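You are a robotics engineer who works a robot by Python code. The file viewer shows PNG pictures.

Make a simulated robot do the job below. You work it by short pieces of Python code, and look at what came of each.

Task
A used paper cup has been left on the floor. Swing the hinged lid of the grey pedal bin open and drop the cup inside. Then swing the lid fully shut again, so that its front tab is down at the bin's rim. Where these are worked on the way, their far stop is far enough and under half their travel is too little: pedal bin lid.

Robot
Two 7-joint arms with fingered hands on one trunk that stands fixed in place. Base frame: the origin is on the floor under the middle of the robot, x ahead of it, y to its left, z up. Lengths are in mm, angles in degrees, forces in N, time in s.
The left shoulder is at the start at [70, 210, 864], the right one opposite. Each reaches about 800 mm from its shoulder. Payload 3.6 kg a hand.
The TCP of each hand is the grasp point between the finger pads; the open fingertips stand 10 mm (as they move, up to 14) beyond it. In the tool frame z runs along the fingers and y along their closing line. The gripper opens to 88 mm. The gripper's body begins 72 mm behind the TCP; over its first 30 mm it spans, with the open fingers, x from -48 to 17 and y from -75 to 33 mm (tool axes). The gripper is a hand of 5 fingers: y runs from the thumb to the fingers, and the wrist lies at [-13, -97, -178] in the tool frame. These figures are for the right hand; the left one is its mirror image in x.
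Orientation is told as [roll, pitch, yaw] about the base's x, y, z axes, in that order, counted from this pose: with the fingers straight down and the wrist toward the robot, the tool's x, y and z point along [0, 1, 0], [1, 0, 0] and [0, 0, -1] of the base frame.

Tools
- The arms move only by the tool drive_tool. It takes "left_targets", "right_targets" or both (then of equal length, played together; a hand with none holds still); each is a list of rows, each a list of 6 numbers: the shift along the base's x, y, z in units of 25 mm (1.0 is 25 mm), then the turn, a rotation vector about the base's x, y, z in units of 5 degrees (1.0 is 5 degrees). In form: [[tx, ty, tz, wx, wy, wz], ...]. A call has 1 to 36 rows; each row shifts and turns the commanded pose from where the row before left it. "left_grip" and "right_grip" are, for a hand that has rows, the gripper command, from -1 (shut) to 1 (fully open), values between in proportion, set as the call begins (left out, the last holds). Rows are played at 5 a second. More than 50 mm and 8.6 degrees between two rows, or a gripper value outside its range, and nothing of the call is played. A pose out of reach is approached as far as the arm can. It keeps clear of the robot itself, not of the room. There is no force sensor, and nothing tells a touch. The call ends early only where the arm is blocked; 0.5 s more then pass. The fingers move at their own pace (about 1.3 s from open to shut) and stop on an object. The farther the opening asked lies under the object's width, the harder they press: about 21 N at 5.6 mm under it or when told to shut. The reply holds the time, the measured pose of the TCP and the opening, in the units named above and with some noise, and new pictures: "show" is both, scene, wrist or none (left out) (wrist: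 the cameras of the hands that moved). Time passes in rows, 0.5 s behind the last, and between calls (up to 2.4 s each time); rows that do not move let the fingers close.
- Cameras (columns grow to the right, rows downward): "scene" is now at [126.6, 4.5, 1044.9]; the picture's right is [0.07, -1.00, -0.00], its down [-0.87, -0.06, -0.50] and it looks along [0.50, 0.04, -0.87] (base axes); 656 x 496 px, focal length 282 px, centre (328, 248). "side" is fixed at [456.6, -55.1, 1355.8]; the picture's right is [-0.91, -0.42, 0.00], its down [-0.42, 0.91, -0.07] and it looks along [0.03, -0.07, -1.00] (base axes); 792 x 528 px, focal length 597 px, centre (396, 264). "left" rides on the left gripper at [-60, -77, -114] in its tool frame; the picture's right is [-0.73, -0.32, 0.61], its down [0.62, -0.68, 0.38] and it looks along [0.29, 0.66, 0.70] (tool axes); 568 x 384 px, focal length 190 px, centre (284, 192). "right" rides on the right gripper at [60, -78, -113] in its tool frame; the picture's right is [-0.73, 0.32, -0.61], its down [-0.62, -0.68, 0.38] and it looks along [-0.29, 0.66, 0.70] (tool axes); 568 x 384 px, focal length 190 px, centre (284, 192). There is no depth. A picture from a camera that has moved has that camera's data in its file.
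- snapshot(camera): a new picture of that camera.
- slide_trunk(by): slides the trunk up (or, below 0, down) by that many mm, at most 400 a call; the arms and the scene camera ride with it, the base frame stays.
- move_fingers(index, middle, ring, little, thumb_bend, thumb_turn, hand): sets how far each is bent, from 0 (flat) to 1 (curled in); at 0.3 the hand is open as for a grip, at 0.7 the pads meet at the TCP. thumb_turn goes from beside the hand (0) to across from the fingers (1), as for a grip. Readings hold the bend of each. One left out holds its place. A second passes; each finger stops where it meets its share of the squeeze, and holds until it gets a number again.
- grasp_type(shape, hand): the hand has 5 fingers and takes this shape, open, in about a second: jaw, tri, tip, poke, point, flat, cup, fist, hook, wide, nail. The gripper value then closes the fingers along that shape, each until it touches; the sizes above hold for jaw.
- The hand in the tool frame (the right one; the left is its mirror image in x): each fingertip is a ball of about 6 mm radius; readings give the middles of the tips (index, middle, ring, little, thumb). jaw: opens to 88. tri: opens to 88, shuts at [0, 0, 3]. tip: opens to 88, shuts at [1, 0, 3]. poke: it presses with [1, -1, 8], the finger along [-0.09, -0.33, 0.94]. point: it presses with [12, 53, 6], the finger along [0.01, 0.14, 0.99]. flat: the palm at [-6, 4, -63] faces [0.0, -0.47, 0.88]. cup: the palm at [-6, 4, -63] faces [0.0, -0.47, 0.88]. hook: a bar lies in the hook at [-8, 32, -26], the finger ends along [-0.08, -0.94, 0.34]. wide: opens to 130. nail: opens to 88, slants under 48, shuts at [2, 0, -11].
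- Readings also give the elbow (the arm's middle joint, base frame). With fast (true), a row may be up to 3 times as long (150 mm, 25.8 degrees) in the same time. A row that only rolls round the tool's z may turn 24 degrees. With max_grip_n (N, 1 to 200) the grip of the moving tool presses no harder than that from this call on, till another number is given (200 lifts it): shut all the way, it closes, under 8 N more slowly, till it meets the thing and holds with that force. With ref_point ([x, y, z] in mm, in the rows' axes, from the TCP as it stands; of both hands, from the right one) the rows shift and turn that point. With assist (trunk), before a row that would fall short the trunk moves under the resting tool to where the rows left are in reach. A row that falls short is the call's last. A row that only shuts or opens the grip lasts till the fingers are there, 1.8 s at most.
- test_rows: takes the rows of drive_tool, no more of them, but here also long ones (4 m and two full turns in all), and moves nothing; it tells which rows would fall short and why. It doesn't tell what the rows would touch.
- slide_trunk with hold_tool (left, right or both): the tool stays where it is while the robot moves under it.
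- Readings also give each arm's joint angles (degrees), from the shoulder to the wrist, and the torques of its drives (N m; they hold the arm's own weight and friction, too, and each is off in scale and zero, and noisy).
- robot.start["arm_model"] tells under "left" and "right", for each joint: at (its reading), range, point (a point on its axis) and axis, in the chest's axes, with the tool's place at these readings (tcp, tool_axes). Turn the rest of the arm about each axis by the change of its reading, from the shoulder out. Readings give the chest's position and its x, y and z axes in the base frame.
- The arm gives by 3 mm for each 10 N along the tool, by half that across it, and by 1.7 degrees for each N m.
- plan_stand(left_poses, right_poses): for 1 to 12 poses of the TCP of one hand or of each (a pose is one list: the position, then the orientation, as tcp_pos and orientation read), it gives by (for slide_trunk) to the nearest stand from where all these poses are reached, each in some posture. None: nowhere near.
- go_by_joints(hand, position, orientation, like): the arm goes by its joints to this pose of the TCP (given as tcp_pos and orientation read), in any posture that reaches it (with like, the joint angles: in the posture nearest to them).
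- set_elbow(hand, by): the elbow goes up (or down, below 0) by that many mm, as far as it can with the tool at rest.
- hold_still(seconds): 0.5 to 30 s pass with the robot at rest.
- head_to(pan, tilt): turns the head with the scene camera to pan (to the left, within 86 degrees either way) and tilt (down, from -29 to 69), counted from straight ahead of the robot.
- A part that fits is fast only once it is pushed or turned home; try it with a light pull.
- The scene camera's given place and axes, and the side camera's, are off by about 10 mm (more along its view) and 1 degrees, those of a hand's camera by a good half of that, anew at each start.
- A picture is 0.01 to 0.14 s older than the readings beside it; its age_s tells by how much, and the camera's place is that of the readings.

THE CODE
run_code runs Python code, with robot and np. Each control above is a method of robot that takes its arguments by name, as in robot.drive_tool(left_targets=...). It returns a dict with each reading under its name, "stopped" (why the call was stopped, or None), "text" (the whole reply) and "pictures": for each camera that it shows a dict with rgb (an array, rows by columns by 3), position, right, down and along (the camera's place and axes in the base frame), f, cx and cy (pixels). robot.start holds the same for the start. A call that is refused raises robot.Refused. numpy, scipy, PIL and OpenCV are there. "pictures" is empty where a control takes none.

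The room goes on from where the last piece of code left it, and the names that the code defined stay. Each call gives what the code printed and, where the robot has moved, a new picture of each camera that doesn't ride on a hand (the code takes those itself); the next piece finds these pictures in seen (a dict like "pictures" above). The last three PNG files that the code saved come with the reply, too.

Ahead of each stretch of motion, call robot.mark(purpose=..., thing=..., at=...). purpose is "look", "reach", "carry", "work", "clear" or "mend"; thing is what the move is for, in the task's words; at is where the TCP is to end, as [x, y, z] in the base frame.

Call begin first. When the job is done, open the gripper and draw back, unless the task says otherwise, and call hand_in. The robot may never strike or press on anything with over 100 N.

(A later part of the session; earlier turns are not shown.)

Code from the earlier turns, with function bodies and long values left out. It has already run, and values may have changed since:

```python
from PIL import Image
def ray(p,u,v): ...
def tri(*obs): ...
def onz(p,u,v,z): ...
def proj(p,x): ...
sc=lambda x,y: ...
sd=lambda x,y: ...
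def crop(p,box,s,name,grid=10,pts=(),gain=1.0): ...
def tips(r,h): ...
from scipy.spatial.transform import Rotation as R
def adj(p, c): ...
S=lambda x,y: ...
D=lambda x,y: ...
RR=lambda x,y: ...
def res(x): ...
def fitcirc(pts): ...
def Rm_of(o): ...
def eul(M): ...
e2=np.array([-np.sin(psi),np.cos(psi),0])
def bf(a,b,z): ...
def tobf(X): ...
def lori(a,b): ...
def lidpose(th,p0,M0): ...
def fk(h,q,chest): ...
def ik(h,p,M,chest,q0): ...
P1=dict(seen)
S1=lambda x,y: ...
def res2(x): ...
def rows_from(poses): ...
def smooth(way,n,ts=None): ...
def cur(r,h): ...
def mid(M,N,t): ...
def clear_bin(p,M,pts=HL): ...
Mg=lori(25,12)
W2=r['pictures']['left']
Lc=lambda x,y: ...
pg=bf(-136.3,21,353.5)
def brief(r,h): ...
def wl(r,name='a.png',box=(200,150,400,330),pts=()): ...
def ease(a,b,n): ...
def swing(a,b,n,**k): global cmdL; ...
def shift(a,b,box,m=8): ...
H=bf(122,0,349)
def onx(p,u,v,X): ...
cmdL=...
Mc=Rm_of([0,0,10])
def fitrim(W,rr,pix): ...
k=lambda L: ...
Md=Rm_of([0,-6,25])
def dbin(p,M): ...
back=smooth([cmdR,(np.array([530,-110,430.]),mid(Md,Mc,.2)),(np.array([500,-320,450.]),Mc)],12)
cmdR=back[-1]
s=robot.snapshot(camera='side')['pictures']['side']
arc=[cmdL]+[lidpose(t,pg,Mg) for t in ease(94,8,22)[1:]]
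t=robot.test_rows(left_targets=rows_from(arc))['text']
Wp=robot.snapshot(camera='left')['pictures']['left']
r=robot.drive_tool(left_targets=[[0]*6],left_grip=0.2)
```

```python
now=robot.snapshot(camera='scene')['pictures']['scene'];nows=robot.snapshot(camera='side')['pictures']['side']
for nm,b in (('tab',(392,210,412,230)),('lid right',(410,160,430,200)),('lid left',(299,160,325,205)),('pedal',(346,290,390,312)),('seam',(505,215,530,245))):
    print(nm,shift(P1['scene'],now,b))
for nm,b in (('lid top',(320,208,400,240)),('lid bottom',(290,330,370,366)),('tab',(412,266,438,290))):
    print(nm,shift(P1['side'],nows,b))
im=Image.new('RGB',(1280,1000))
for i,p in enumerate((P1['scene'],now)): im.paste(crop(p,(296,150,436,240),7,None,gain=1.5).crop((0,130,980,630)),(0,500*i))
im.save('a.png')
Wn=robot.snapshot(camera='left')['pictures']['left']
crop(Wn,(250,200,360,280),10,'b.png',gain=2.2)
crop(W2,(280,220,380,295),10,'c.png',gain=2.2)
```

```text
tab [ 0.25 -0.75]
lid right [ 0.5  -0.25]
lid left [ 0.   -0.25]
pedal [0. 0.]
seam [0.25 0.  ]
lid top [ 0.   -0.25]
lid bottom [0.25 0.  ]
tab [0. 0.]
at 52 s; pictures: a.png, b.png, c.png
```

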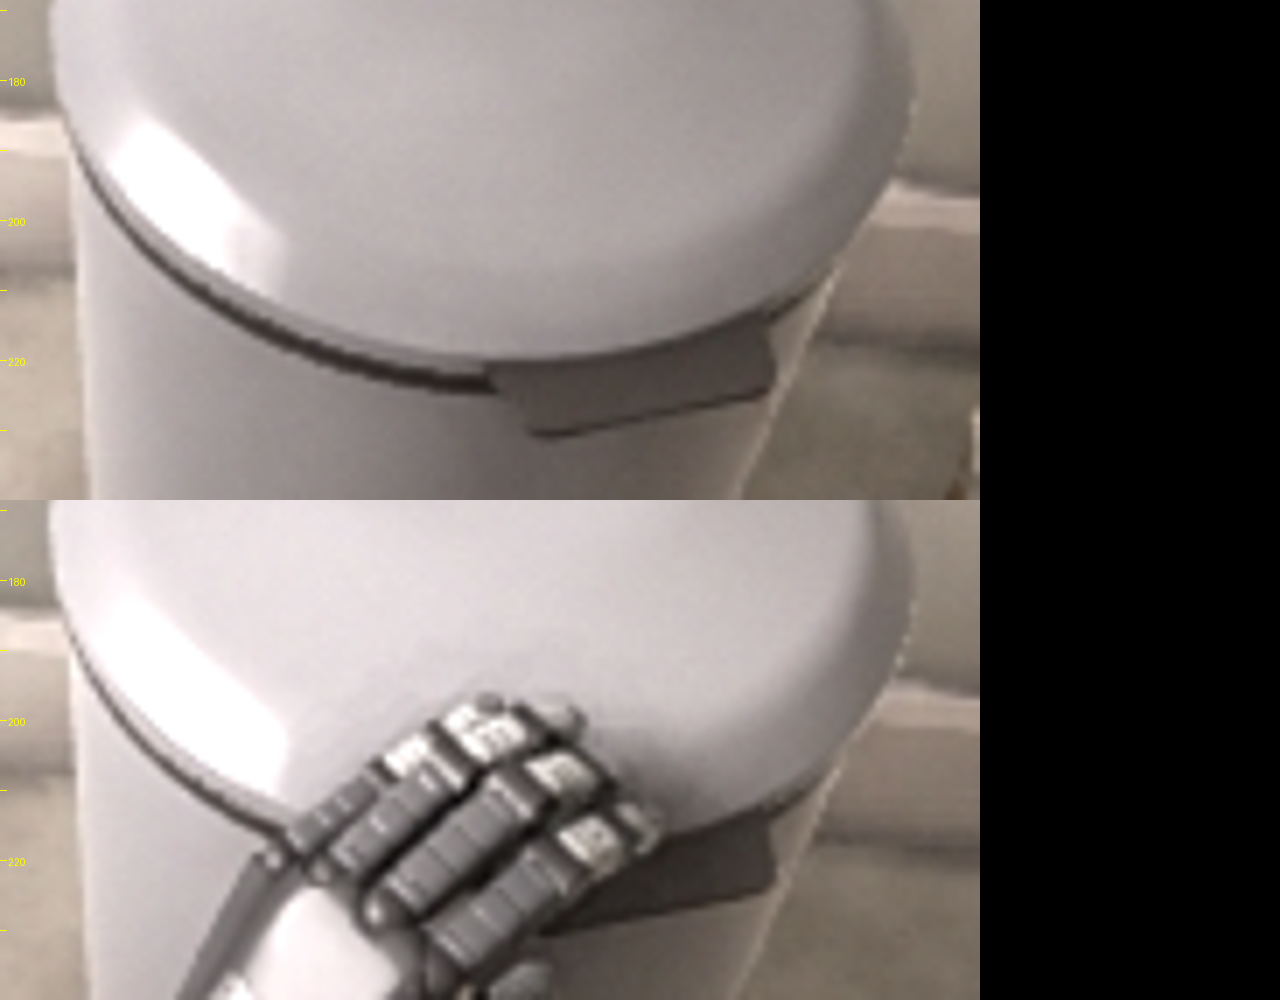

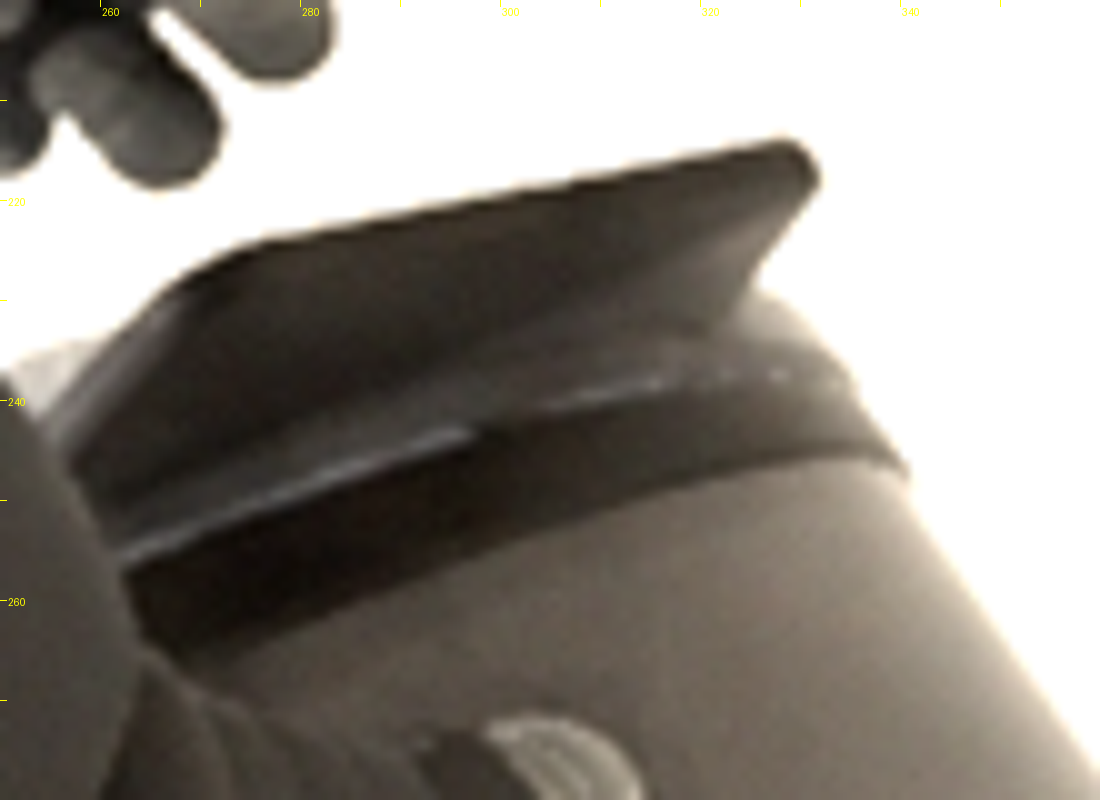

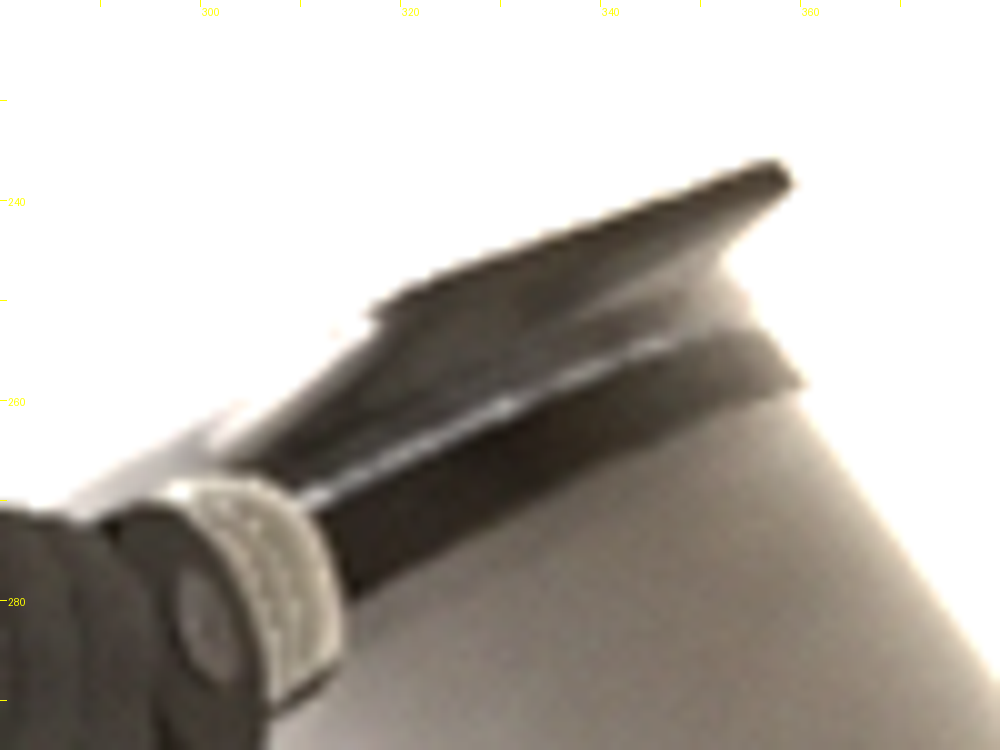

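```python
robot.mark(purpose="work",thing="pedal bin lid",at=[420,-70,348])
r=robot.move_fingers(hand="left",index=0.68,middle=0.65)
brief(r,'left');print([tobf(t) for t in tips(r,'left')])
now=robot.snapshot(camera='scene')['pictures']['scene']
for nm,b in (('tab',(392,210,412,230)),('lid right',(410,160,430,200)),('lid left',(299,160,325,205)),('pedal',(346,290,390,312))):
    print(nm,shift(P1['scene'],now,b))
Wm=robot.snapshot(camera='left')['pictures']['left']
print('tab',shift(Wn,Wm,(312,208,338,226)),'rim',shift(Wn,Wm,(315,241,348,262)))
crop(Wm,(250,200,360,280),10,'b.png',gain=2.2)
```

```text
t 53.5 stopped None
  tcp_pos [420.2, -70.4, 348.1]
  orientation [6.1, -78.4, -51.8]
  width 39.8
  bend [0.55, 0.6, 0.43, 0.42, 0.47, 0.99]
  fingertips [[-6.7, 21.5, 5.0], [10.5, 15.7, 3.3], [22.7, 36.5, -0.2], [35.3, 38.3, -11.3], [0.2, -32.4, 1.7]]
  joint angles [44.3, 34.1, -95.8, 113.2, -92.3, -53.5, 127.4]
  joint torques [7.72, -0.66, 4.67, 4.99, -0.66, -0.6, -0.06]
  elbow [257.7, 358.5, 367.4]
[array([-139.21,    8.84,  368.02]), array([-124.74,   18.76,  363.04]), array([-113.8 ,   23.1 ,  384.38]), array([-106.95,   37.94,  388.63]), array([-137.92,   24.93,  316.03])]
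tab [ 0.25 -0.5 ]
lid right [ 0.5  -0.25]
lid left [ 0.   -0.25]
pedal [0. 0.]
tab [0. 0.] rim [0. 0.]
at 54 s; pictures: scene, side, b.png
```

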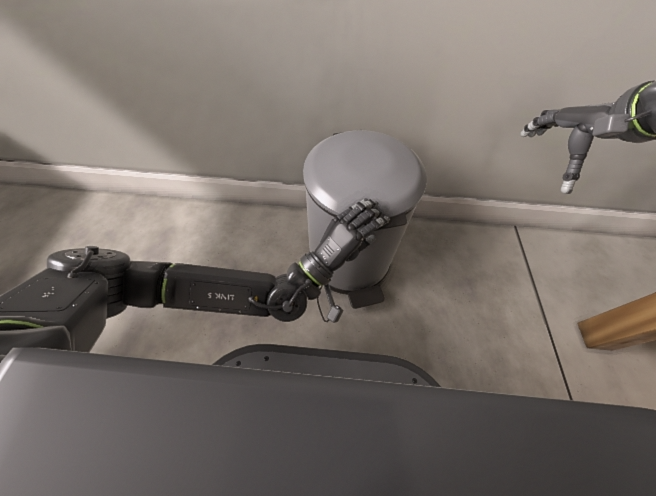

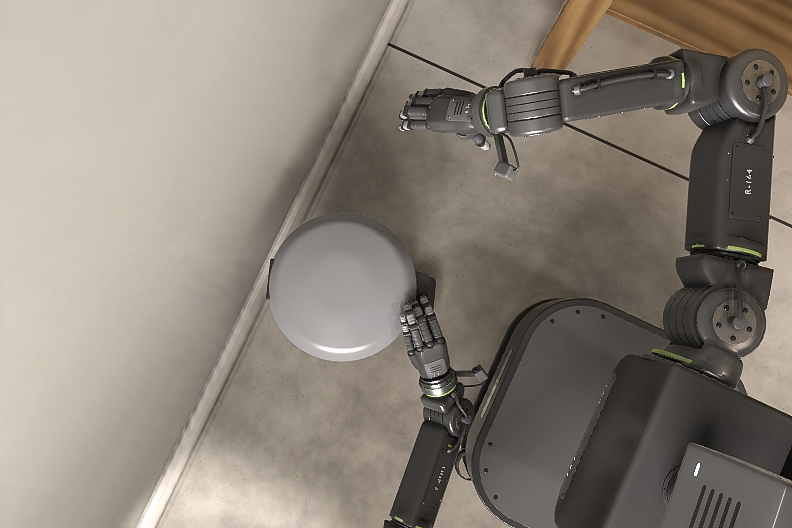

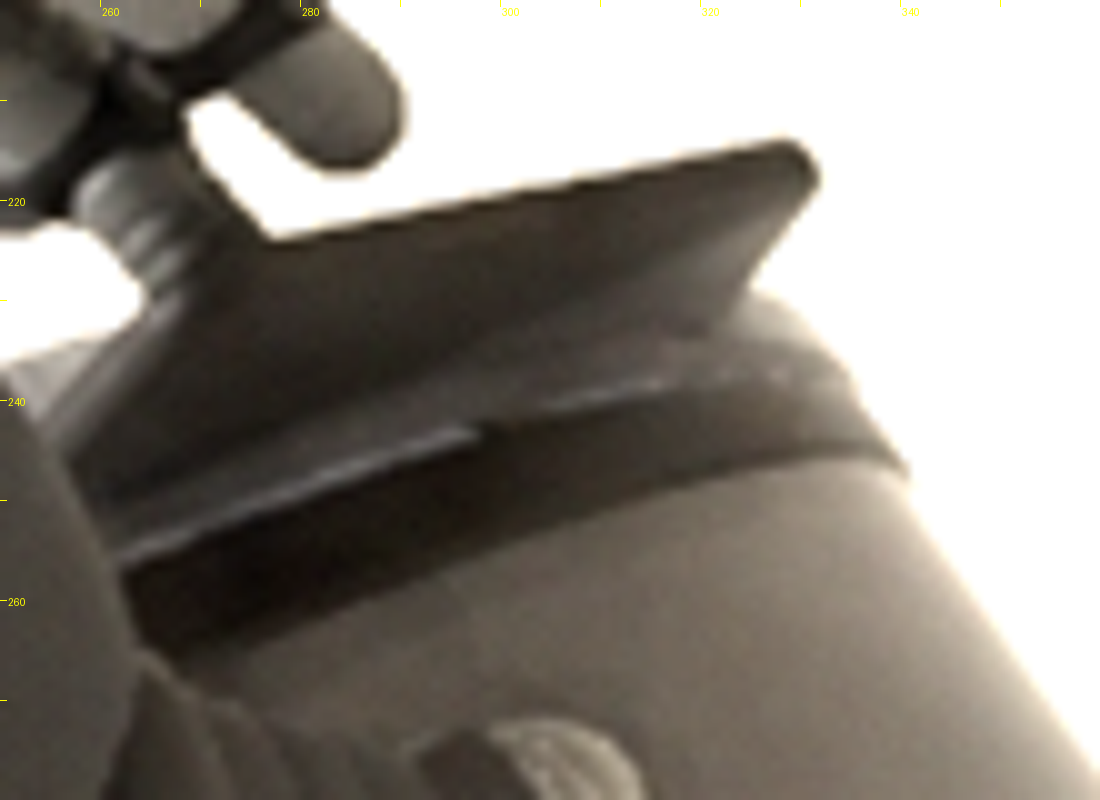

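```python
pend=pg-Mg[:,2]*115+np.array([0,15,10])
path=smooth([cmdL,(pg-Mg[:,2]*55+[0,0,-3],Mg),(pend,Mg)],9)
t=robot.test_rows(left_targets=rows_from(path))['text'];print(t,pend)
if 'every row' in t:
    robot.mark(purpose="clear",thing="pedal bin lid",at=[float(v) for v in pend.round()])
    r=robot.drive_tool(left_targets=rows_from(path),left_grip=0.8,show='wrist');cmdL=path[-1]
    brief(r,'left')
    now=robot.snapshot(camera='scene')['pictures']['scene'];nows=robot.snapshot(camera='side')['pictures']['side']
    for nm,b in (('tab',(375,210,412,233)),('lid right',(410,160,430,200)),('lid left',(299,160,325,205)),('pedal',(346,290,390,312)),('seam',(505,215,530,245))):
        print(nm,shift(P1['scene'],now,b))
    for nm,b in (('lid top',(320,208,400,240)),('lid bottom',(290,330,370,366)),('tab',(412,266,438,322))):
        print(nm,shift(P1['side'],nows,b))
    crop(r['pictures']['left'],(200,180,450,384),5,'a.png',gain=1.5)
```

```text
every row is in reach
left fingertips at the last pose, as now bent (base frame): [[344.0, 15.0, 407.0], [354.0, 28.0, 403.0], [364.0, 37.0, 423.0], [365.0, 53.0, 427.0], [339.0, 30.0, 355.0]] [342.15  26.4  387.41]
t 55.9 stopped None
  tcp_pos [341.2, 25.9, 388.9]
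  orientation [-0.3, -78.1, -45.5]
  width 77.9
  bend [0.34, 0.34, 0.34, 0.36, 0.34, 0.98]
  fingertips [[-4.5, 44.9, 3.1], [8.9, 45.0, 3.4], [22.9, 46.0, 0.9], [35.7, 43.6, -13.9], [0.3, -46.2, 2.3]]
  joint angles [41.2, 57.0, -100.5, 136.1, -99.2, -56.3, 127.1]
  joint torques [5.15, 2.98, 3.35, 5.25, -0.78, -0.67, -0.06]
  elbow [194.1, 453.5, 418.6]
tab [0. 0.]
lid right [0.5  0.25]
lid left [ 0.   -0.25]
pedal [0. 0.]
seam [0.   0.25]
lid top [ 0.   -0.25]
lid bottom [0.25 0.  ]
tab [0. 0.]
at 56 s; pictures: scene, side, a.png
```

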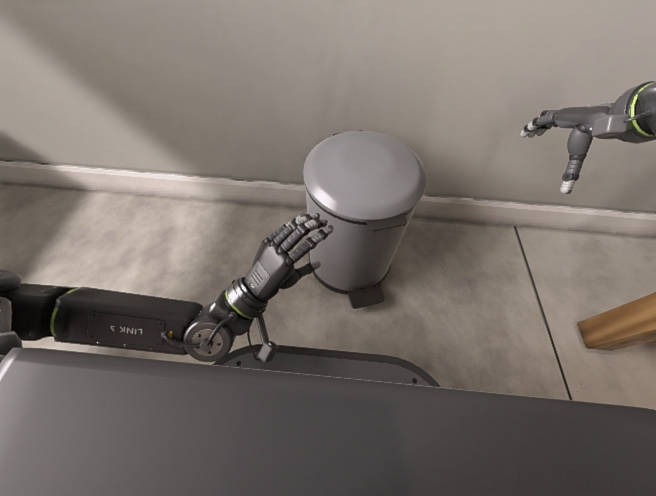

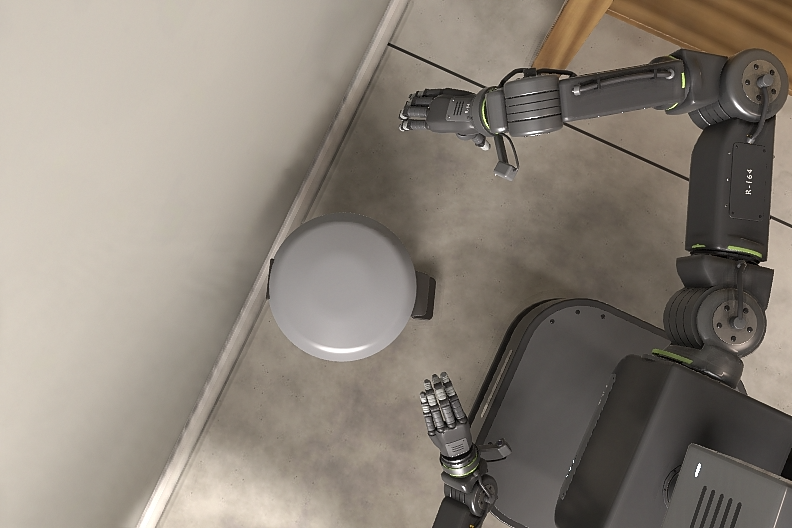

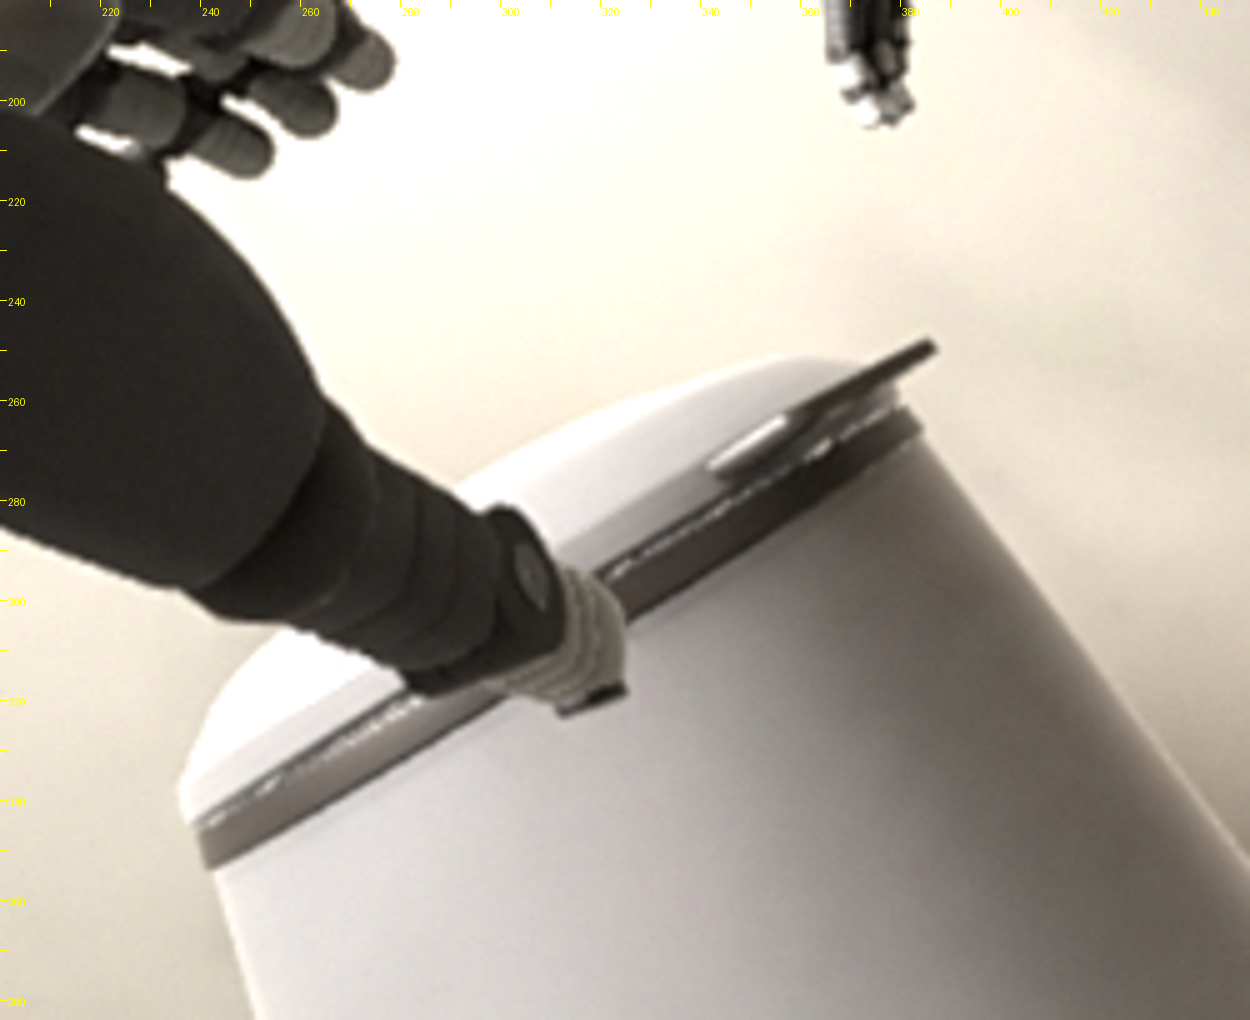

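Request:
hand_in()

```text
Handed in.
```

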